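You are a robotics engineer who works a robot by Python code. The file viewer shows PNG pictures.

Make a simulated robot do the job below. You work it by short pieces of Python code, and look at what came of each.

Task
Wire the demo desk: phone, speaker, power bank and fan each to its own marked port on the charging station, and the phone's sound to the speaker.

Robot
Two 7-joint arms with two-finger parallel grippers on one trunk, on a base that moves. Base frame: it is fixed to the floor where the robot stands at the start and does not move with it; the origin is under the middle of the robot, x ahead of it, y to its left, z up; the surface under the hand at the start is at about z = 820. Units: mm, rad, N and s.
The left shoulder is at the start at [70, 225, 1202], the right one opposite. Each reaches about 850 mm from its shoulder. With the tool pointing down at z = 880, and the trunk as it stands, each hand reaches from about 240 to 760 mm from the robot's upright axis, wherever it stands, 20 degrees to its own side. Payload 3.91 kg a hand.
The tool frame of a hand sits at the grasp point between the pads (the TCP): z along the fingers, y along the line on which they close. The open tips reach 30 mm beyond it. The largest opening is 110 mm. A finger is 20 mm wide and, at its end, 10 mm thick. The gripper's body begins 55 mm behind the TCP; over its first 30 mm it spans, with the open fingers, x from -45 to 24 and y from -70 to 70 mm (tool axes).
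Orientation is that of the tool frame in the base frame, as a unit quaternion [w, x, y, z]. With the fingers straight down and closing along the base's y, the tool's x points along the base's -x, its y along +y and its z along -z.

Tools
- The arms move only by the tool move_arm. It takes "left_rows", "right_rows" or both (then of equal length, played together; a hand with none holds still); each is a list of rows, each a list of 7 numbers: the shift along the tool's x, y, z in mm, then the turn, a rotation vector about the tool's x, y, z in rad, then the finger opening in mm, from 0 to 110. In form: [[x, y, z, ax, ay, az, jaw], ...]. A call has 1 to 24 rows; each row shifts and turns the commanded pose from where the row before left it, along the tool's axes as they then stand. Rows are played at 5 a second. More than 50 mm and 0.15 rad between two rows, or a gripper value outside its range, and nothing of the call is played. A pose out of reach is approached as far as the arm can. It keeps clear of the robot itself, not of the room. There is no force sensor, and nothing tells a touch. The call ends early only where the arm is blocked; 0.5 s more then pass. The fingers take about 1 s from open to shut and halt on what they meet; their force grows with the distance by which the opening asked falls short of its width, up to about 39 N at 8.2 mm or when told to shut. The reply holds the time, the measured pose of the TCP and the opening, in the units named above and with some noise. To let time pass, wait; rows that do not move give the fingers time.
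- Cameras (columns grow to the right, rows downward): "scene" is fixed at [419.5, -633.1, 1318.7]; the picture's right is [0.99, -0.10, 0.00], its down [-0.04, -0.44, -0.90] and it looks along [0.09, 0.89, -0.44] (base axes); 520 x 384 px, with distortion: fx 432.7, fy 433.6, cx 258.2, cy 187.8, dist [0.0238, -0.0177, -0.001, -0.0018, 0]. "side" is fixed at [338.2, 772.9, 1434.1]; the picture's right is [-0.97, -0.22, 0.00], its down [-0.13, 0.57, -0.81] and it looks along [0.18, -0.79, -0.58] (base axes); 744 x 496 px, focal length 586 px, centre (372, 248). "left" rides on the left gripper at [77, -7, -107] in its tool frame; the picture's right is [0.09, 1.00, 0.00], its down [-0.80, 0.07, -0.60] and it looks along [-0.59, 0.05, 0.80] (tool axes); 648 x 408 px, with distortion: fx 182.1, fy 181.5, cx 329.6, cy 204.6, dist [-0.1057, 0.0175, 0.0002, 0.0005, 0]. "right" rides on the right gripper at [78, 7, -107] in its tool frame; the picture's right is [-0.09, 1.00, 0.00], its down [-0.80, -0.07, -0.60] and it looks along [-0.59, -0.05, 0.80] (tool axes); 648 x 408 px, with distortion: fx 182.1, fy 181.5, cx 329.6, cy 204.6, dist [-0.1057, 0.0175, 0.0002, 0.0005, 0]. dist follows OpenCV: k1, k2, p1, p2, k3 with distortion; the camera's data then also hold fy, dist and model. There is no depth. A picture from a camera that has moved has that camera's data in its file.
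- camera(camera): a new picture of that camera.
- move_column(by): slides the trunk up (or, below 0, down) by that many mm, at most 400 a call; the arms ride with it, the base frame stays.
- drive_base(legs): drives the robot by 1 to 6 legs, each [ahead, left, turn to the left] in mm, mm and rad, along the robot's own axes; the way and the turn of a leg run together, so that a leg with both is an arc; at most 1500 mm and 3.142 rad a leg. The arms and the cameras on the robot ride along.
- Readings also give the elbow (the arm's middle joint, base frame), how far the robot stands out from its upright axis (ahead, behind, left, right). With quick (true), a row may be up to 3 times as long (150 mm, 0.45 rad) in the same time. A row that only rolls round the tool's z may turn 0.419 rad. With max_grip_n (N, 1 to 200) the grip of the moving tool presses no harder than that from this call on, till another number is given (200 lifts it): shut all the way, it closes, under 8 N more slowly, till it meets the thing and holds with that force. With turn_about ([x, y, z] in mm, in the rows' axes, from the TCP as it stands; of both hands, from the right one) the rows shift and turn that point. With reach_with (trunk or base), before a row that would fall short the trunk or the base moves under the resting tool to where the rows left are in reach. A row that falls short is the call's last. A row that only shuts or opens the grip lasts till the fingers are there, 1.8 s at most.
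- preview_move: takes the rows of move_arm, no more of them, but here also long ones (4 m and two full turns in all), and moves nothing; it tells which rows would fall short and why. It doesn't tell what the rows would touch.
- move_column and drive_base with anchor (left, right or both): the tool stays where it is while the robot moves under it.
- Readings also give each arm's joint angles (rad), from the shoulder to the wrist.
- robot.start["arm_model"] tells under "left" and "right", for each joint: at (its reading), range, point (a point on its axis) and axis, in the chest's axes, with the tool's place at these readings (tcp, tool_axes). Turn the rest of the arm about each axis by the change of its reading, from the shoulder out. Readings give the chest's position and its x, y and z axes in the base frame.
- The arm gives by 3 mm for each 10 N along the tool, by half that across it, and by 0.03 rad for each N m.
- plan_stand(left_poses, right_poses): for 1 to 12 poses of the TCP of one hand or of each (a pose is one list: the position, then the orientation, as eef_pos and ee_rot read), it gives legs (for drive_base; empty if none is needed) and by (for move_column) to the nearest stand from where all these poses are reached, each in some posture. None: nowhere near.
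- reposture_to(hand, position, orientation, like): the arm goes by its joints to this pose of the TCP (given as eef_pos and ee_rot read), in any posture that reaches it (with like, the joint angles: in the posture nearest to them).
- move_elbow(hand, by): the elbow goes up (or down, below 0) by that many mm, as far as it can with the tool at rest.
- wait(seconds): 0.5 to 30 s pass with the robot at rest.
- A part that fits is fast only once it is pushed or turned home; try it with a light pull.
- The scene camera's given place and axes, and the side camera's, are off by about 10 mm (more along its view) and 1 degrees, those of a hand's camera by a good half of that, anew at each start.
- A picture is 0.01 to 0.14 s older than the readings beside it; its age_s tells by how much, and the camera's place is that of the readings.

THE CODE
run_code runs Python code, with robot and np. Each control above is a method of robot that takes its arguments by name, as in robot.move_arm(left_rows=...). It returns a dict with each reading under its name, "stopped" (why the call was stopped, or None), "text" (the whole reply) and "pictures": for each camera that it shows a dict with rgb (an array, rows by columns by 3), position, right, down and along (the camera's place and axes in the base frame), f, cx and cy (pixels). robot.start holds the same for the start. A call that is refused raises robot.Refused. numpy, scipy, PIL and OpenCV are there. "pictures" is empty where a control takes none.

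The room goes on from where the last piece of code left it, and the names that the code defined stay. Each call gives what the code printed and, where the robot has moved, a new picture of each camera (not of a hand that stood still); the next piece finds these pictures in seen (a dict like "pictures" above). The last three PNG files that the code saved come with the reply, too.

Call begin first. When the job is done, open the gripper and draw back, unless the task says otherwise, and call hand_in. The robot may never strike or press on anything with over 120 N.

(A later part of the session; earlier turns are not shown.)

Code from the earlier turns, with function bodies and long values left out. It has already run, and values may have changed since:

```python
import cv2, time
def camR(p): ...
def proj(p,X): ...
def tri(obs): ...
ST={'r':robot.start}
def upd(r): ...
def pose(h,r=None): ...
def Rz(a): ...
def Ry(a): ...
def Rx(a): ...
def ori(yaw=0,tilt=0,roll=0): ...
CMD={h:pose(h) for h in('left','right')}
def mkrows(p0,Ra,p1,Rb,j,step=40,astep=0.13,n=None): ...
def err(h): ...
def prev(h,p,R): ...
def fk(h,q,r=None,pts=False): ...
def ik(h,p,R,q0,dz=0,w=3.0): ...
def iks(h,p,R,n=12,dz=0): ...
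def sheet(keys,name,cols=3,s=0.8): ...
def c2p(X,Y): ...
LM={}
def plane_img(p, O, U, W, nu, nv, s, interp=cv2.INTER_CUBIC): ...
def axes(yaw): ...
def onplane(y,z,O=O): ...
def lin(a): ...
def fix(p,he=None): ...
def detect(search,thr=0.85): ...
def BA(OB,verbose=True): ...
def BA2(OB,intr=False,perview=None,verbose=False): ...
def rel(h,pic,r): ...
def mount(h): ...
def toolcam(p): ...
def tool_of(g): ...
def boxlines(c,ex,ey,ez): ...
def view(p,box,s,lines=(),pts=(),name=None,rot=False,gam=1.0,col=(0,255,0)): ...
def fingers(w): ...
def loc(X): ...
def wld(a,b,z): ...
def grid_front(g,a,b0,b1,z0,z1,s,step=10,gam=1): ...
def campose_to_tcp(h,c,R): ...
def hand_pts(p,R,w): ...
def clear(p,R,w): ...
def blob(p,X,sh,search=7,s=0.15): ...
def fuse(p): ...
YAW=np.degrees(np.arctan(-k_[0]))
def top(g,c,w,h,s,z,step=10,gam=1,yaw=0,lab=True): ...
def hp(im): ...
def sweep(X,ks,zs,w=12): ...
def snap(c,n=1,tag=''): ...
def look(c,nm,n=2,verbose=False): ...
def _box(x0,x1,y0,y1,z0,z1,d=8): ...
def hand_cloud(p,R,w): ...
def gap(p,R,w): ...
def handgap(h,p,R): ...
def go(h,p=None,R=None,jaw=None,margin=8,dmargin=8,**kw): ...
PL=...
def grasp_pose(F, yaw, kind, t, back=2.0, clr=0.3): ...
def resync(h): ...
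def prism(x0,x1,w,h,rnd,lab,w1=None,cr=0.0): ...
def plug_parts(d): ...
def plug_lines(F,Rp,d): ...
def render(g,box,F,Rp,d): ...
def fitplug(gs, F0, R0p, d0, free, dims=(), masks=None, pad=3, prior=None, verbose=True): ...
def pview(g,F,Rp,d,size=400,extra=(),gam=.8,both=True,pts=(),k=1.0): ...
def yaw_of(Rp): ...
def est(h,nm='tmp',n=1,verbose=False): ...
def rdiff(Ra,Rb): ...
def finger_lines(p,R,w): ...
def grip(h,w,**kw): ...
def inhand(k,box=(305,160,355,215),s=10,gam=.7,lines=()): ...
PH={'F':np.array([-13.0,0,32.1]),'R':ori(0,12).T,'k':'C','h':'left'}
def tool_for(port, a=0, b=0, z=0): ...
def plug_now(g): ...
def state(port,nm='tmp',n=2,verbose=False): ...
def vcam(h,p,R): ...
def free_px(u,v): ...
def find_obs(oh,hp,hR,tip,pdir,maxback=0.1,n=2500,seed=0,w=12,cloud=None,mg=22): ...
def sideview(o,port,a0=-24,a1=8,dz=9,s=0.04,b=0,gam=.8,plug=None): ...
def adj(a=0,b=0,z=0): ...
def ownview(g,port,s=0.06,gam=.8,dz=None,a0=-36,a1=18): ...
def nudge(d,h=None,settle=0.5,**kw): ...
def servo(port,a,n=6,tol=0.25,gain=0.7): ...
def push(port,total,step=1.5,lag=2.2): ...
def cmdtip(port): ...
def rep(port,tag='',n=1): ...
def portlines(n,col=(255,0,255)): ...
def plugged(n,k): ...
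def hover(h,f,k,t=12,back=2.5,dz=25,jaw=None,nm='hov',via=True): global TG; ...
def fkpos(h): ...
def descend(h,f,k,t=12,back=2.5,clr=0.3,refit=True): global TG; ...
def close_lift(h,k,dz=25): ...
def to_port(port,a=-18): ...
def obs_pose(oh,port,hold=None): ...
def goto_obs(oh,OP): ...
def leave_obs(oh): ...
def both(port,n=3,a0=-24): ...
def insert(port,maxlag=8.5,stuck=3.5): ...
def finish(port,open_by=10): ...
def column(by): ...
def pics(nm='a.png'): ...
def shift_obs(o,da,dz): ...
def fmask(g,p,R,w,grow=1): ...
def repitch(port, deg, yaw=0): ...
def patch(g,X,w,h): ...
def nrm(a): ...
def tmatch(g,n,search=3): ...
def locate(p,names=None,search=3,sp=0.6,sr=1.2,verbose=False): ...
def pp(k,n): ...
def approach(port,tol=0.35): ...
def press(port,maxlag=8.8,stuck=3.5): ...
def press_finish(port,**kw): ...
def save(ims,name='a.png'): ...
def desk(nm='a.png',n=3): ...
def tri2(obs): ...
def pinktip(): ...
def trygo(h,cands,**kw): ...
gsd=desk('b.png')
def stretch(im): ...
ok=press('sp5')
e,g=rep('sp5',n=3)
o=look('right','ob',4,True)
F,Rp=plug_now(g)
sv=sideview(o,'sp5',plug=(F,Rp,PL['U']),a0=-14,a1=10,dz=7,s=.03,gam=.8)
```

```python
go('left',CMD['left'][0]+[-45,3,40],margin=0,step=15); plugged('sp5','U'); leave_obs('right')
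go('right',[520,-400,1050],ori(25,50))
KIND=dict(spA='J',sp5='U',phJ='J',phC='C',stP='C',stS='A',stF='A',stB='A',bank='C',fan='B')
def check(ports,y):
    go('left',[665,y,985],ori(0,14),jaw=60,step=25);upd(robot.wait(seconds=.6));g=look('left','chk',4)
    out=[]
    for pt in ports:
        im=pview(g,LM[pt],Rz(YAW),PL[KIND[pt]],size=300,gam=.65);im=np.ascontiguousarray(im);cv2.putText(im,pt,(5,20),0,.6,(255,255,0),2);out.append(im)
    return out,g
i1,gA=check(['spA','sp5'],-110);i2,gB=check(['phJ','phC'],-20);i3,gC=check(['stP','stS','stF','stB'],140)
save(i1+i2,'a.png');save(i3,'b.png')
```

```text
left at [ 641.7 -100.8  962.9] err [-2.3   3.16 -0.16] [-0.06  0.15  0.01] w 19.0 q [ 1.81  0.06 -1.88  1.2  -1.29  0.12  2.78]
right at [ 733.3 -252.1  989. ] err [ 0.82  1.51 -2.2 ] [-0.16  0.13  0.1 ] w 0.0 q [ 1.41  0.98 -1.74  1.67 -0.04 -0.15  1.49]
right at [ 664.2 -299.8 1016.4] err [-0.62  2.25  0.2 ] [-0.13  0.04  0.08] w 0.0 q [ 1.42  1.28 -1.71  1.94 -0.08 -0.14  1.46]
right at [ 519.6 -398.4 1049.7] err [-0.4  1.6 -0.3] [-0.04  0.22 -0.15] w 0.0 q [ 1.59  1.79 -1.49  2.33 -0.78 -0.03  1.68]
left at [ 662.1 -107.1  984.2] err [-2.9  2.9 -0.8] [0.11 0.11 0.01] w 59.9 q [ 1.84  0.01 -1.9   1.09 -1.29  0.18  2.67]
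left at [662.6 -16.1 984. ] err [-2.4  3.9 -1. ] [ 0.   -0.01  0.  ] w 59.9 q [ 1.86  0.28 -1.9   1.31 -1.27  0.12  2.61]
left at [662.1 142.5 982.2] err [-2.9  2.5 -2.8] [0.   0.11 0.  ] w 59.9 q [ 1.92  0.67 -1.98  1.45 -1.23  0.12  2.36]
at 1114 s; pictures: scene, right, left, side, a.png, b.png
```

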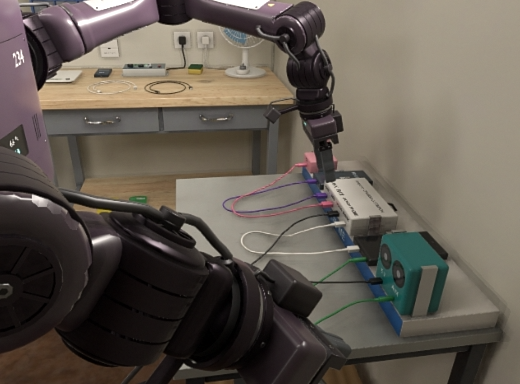

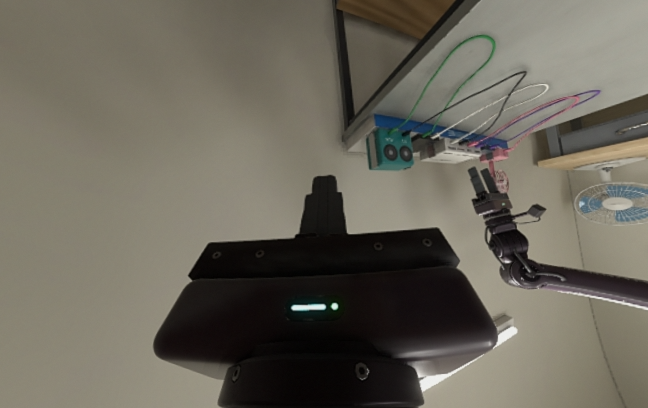

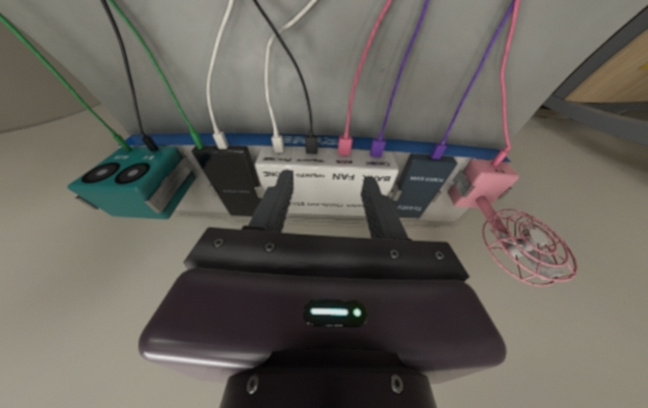

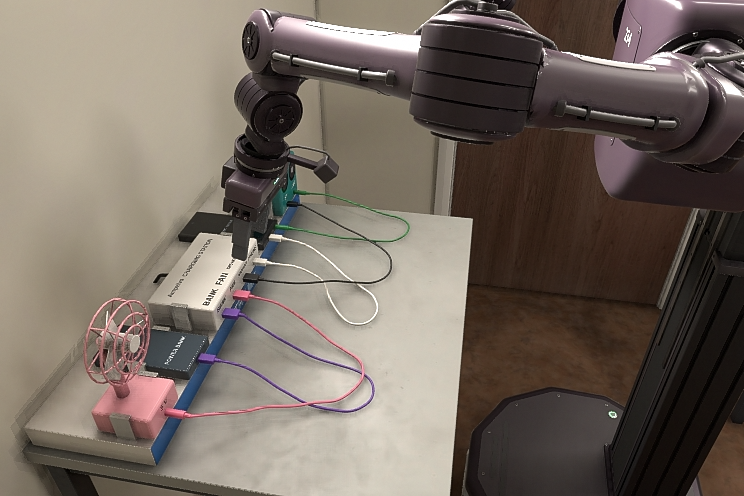

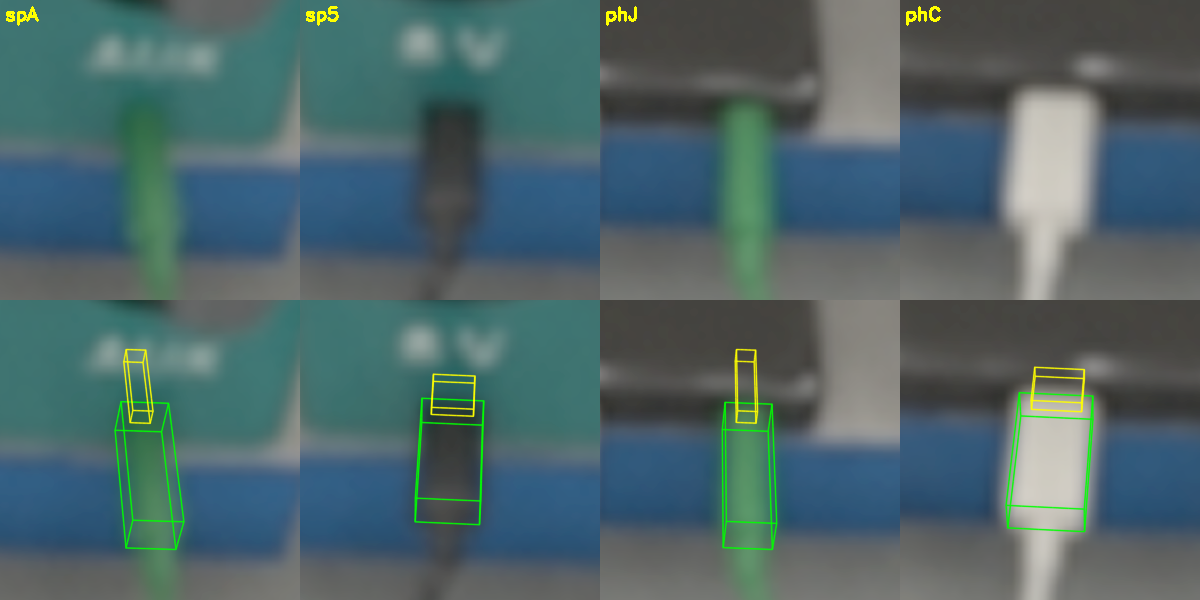

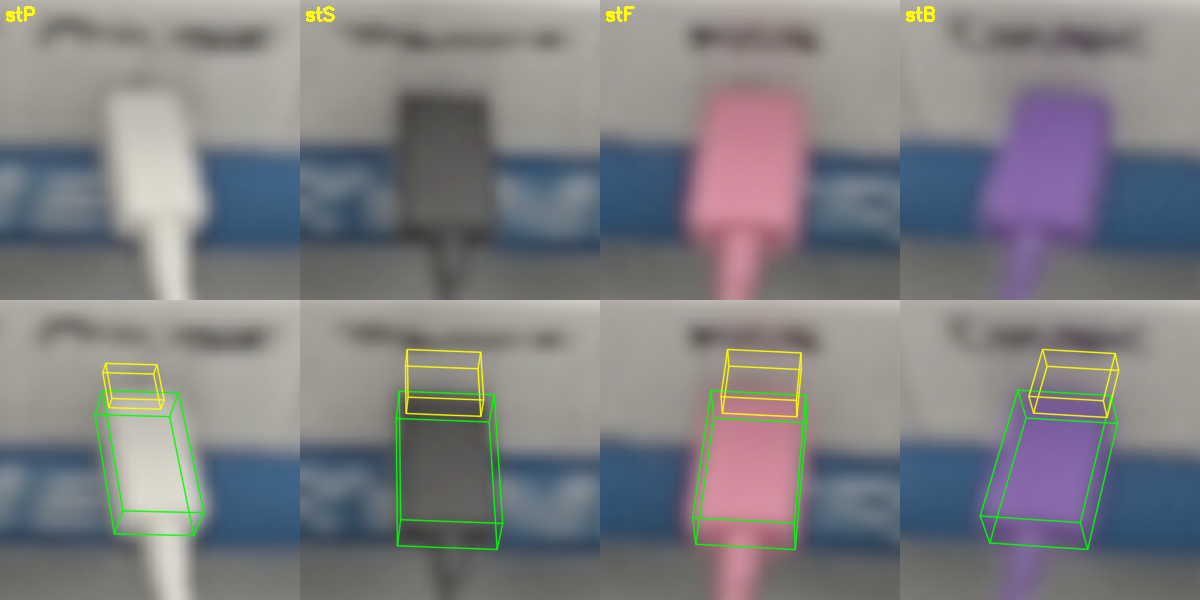

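```python
go('left',[610,150,985],step=25);go('left',[610,320,975],ori(0,18),step=25);upd(robot.wait(seconds=.6));g=look('left','chk',4)
save([pview(g,LM[pt],Rz(YAW),PL[KIND[pt]],size=300,gam=.65) for pt in ('bank','fan')],'a.png')
go('left',[500,230,1030],ori(-30,18),jaw=80)
go('left',[430,200,1060],ori(-45,20),jaw=80)
go('right',[470,-400,1090],ori(25,45),jaw=80)
upd(robot.wait(seconds=3));print(ST['r']['left_width'],ST['r']['right_width'])
gsd=desk('b.png')
save([cv2.resize(gsd['rgb'][135:480,20:480].astype(np.uint8),None,fx=2.6,fy=2.6,interpolation=cv2.INTER_CUBIC)],'c.png')
```

```text
left at [608.7 154.4 982.2] err [-1.3  4.4 -2.8] [ 0.   -0.02  0.  ] w 59.9 q [ 1.98  0.83 -1.99  1.71 -1.26  0.07  2.45]
left at [606.7 320.9 971.7] err [-3.3  0.9 -3.3] [-0.1   0.05 -0.13] w 59.9 q [ 2.    1.18 -2.05  1.59 -1.19  0.04  1.98]
left at [ 500.   232.7 1026.1] err [ 0.   2.7 -3.9] [-0.25  0.2   0.02] w 79.8 q [ 2.14  1.4  -1.91  2.08 -1.41  0.15  1.75]
Traceback (most recent call last):
  File "code158", line 4, in <module>
    go('left',[430,200,1060],ori(-45,20),jaw=80)
    ~~^^^^^^^^^^^^^^^^^^^^^^^^^^^^^^^^^^^^^^^^^^
  File "code25", line 33, in go
    if t!='every row is in reach': raise RuntimeError(t)
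                                   ^^^^^^^^^^^^^^^^^^^^^
RuntimeError: left hand would fall short: row 8 (row 8: joint 1, 3, 5 at its end (1 is at the shoulder); short by 11.0 mm and 0.035 rad; another posture of the arm reaches the last pose; with reach_with the robot looks for a place from which the rows are in reach)
at 1119 s; pictures: scene, left, side, a.png
```

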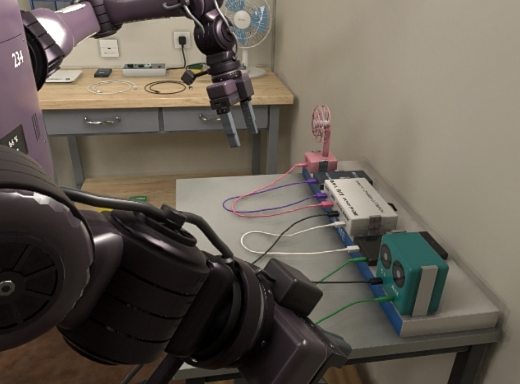

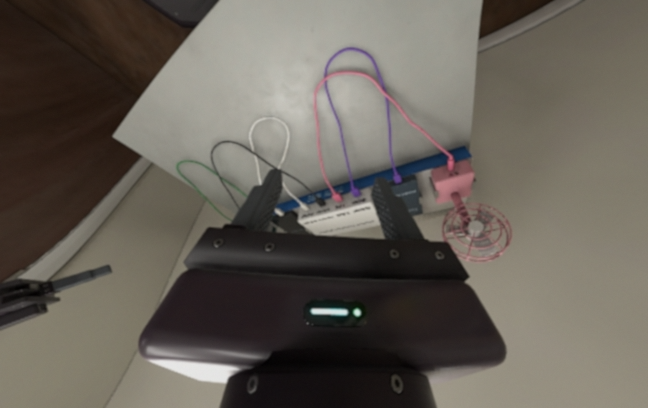

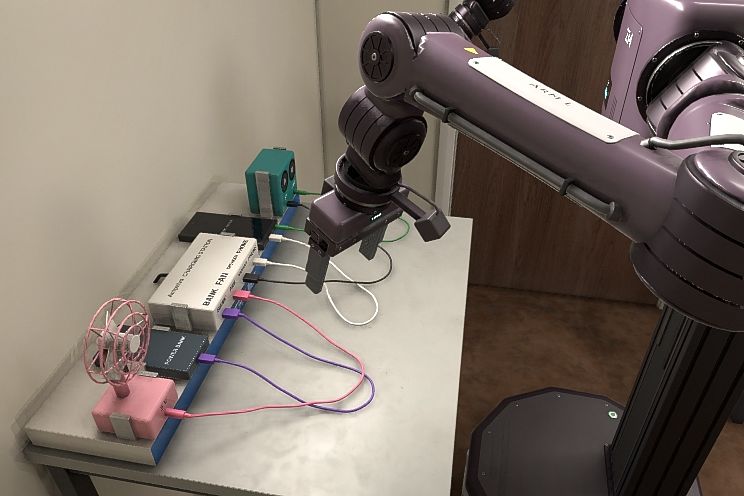

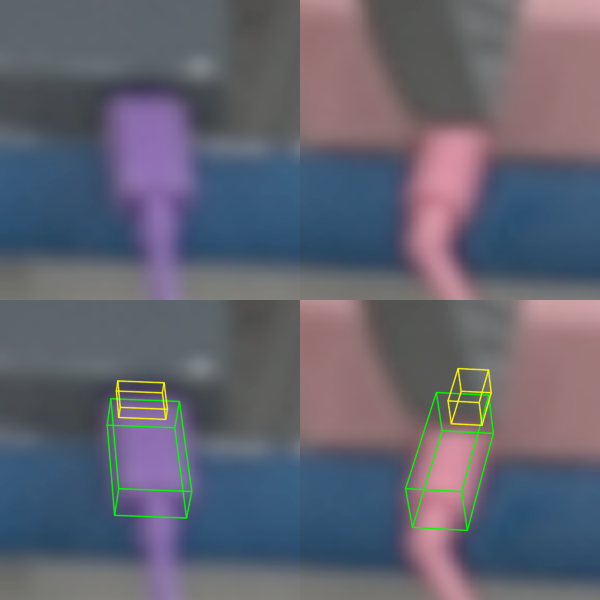

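```python
grip('right',80)
column(120)
r=upd(robot.drive_base(legs=[[-55,0,0]]));print(r['stopped'],r['robot x, y, heading'])
r=upd(robot.wait(seconds=3));resync('left');resync('right')
print(r['left_eef_pos'],r['left_width'],r['right_eef_pos'],r['right_width'])
gsd=desk('b.png')
save([cv2.resize(gsd['rgb'][135:480,20:480].astype(np.uint8),None,fx=2.6,fy=2.6,interpolation=cv2.INTER_CUBIC)],'c.png')
s0=robot.start['pictures']['side']['rgb']
save([cv2.resize(s0[135:480,20:480],None,fx=2.6,fy=2.6,interpolation=cv2.INTER_CUBIC)],'a.png')
```

```text
width 79.7 None
column 116.2 None [array([-0.4,  2.9, -2.5]), array([ 1.4,  2.1, -1.3])] [-813.0, 127.0]
None [-2.5, -89.6, 0.003]
[442.5, 232.9, 1146.9] 79.8 [463.0, -397.7, 1170.4] 79.7
at 1128 s; pictures: scene, right, left, side, b.png, c.png, a.png
```

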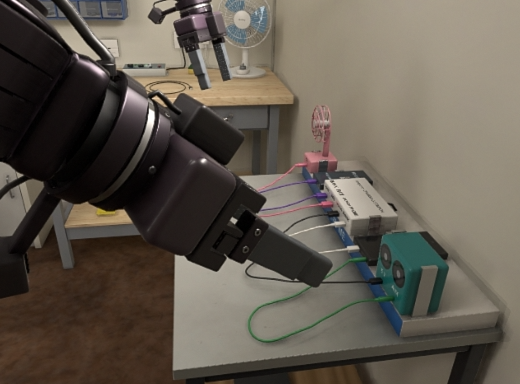

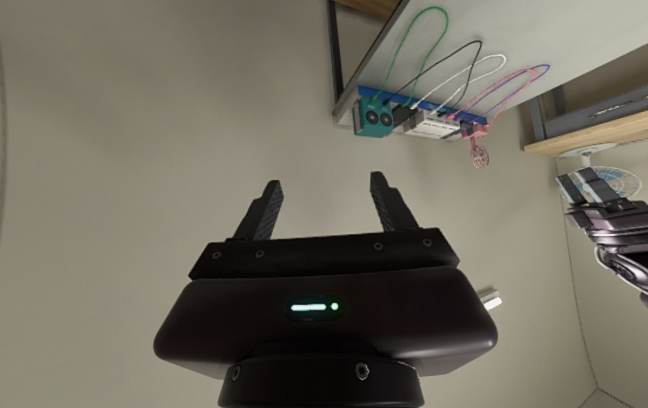

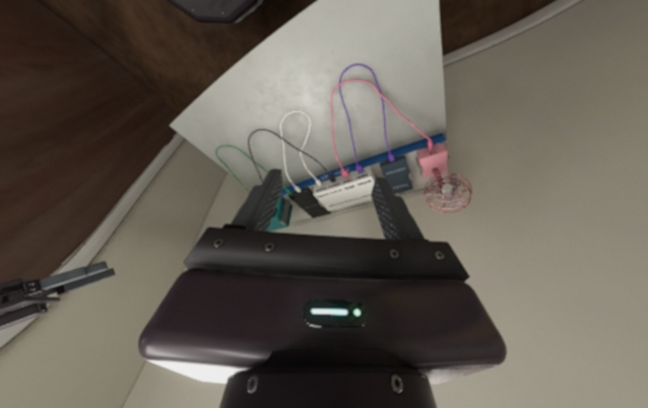

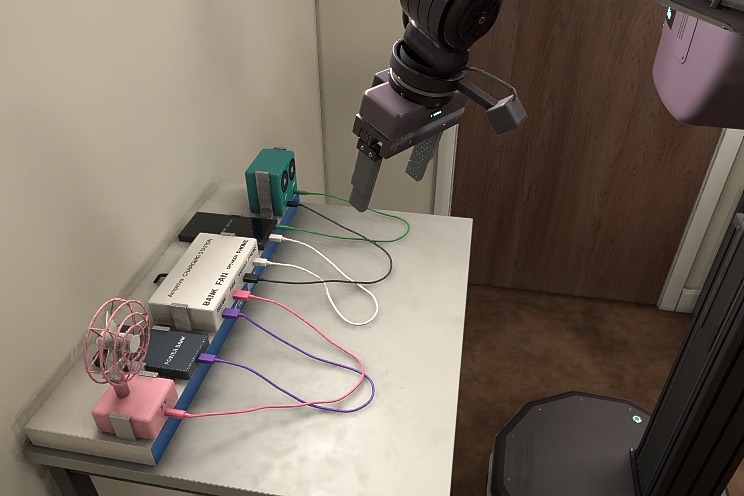

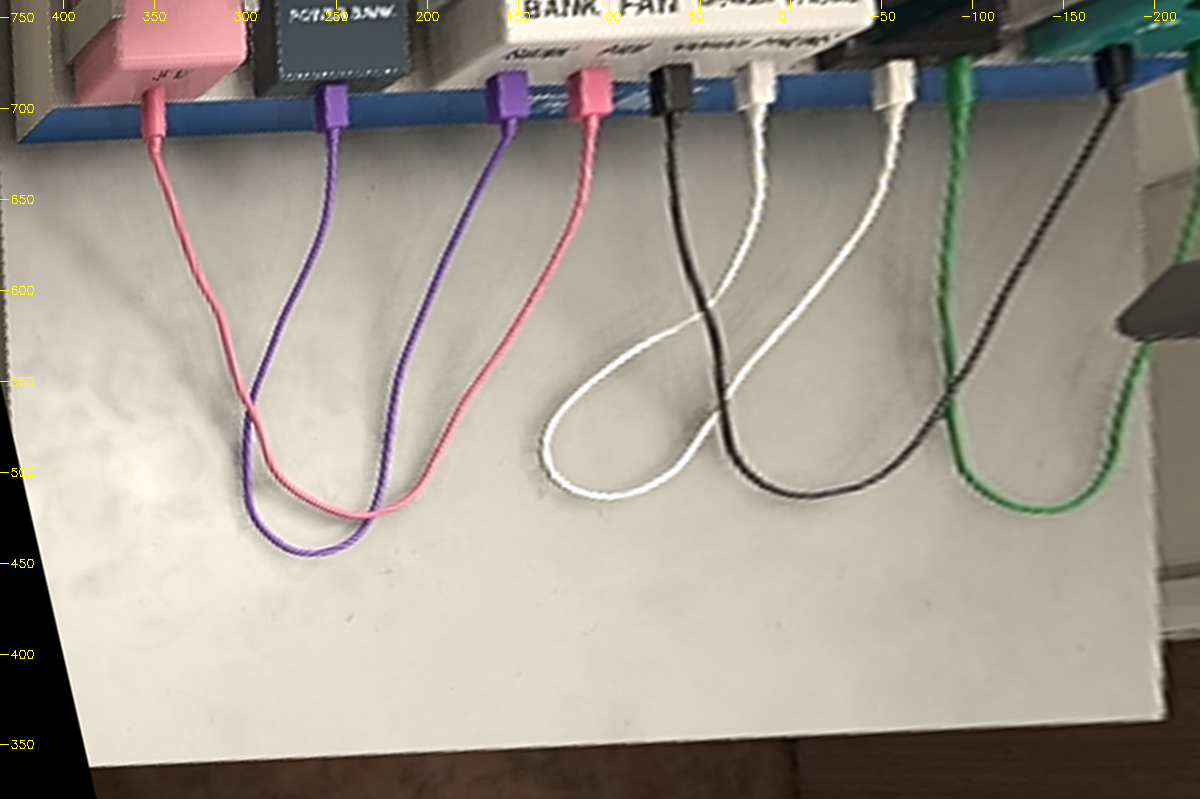

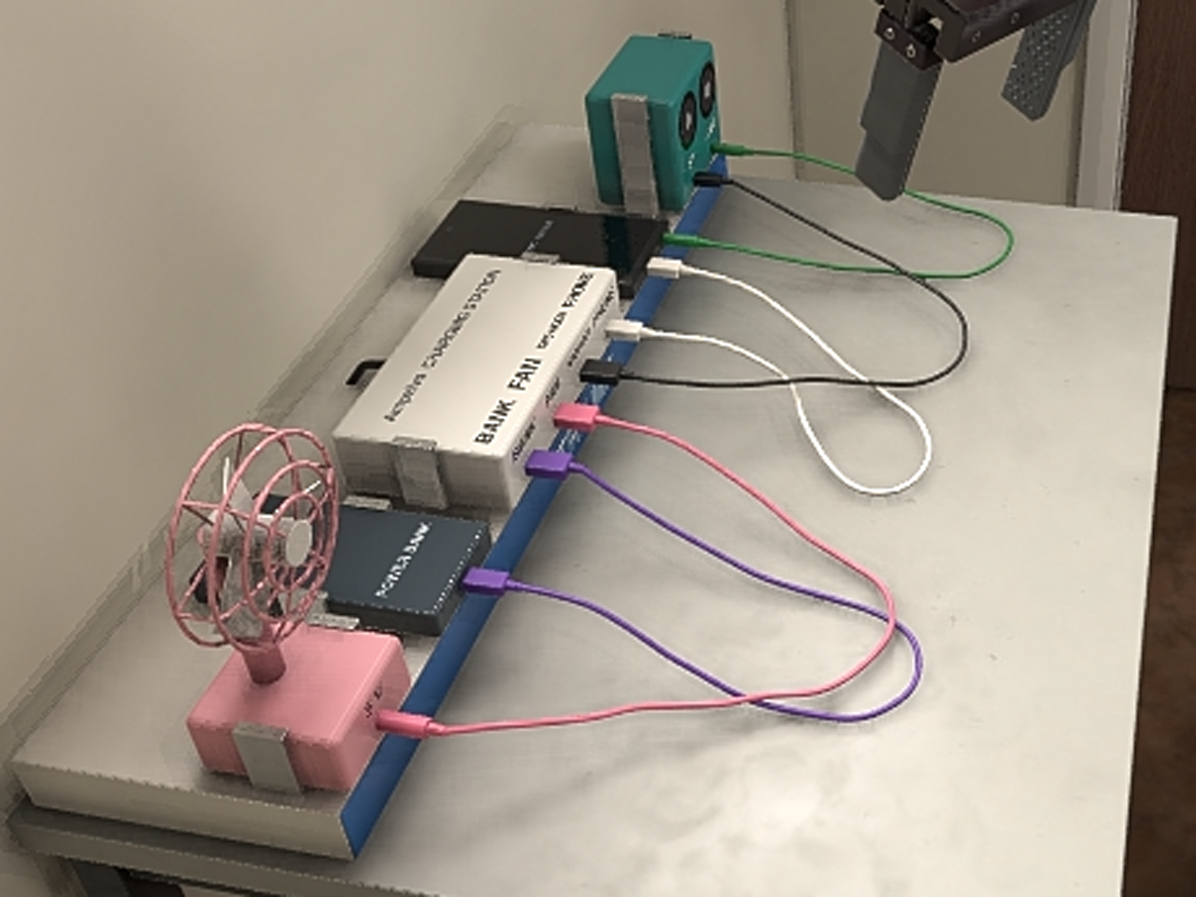

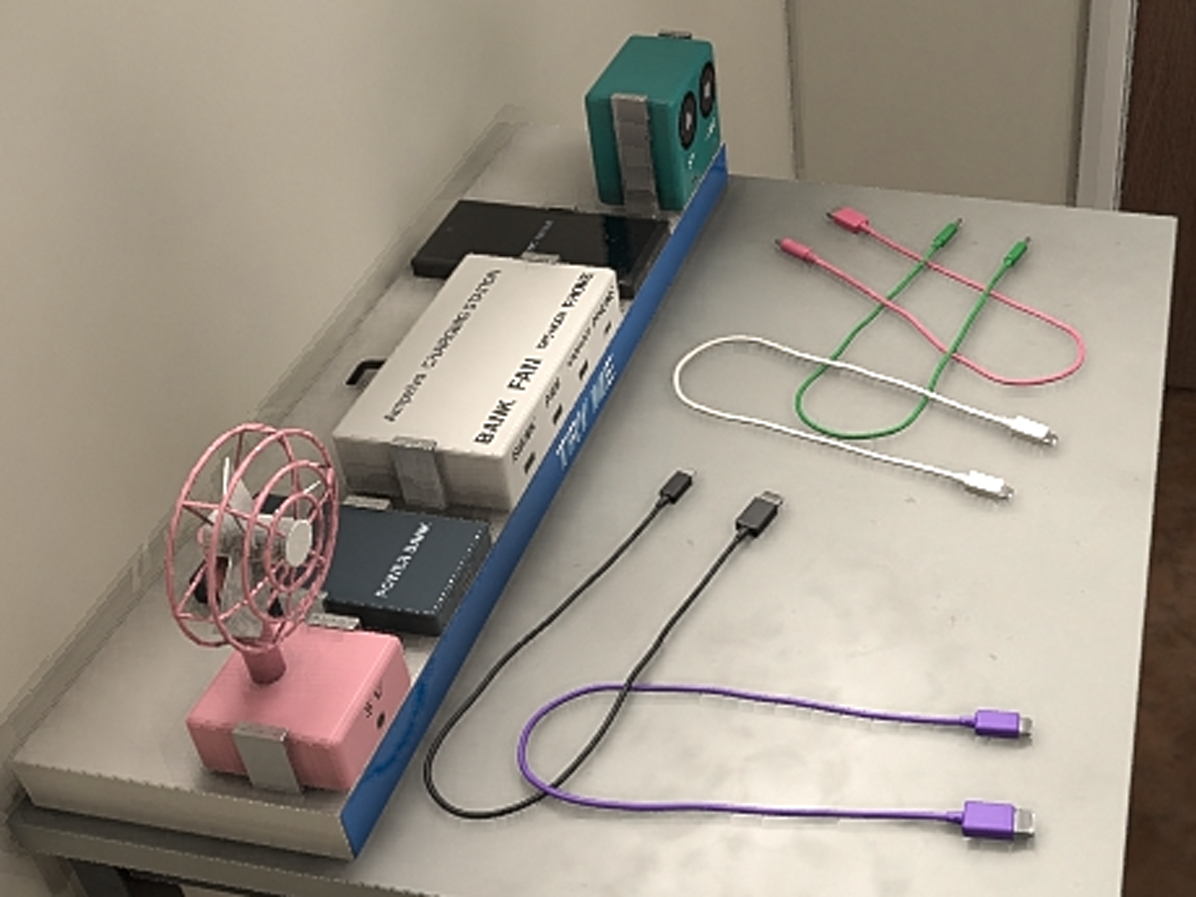

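Request:
hand_in()

```text
Handed in.
```

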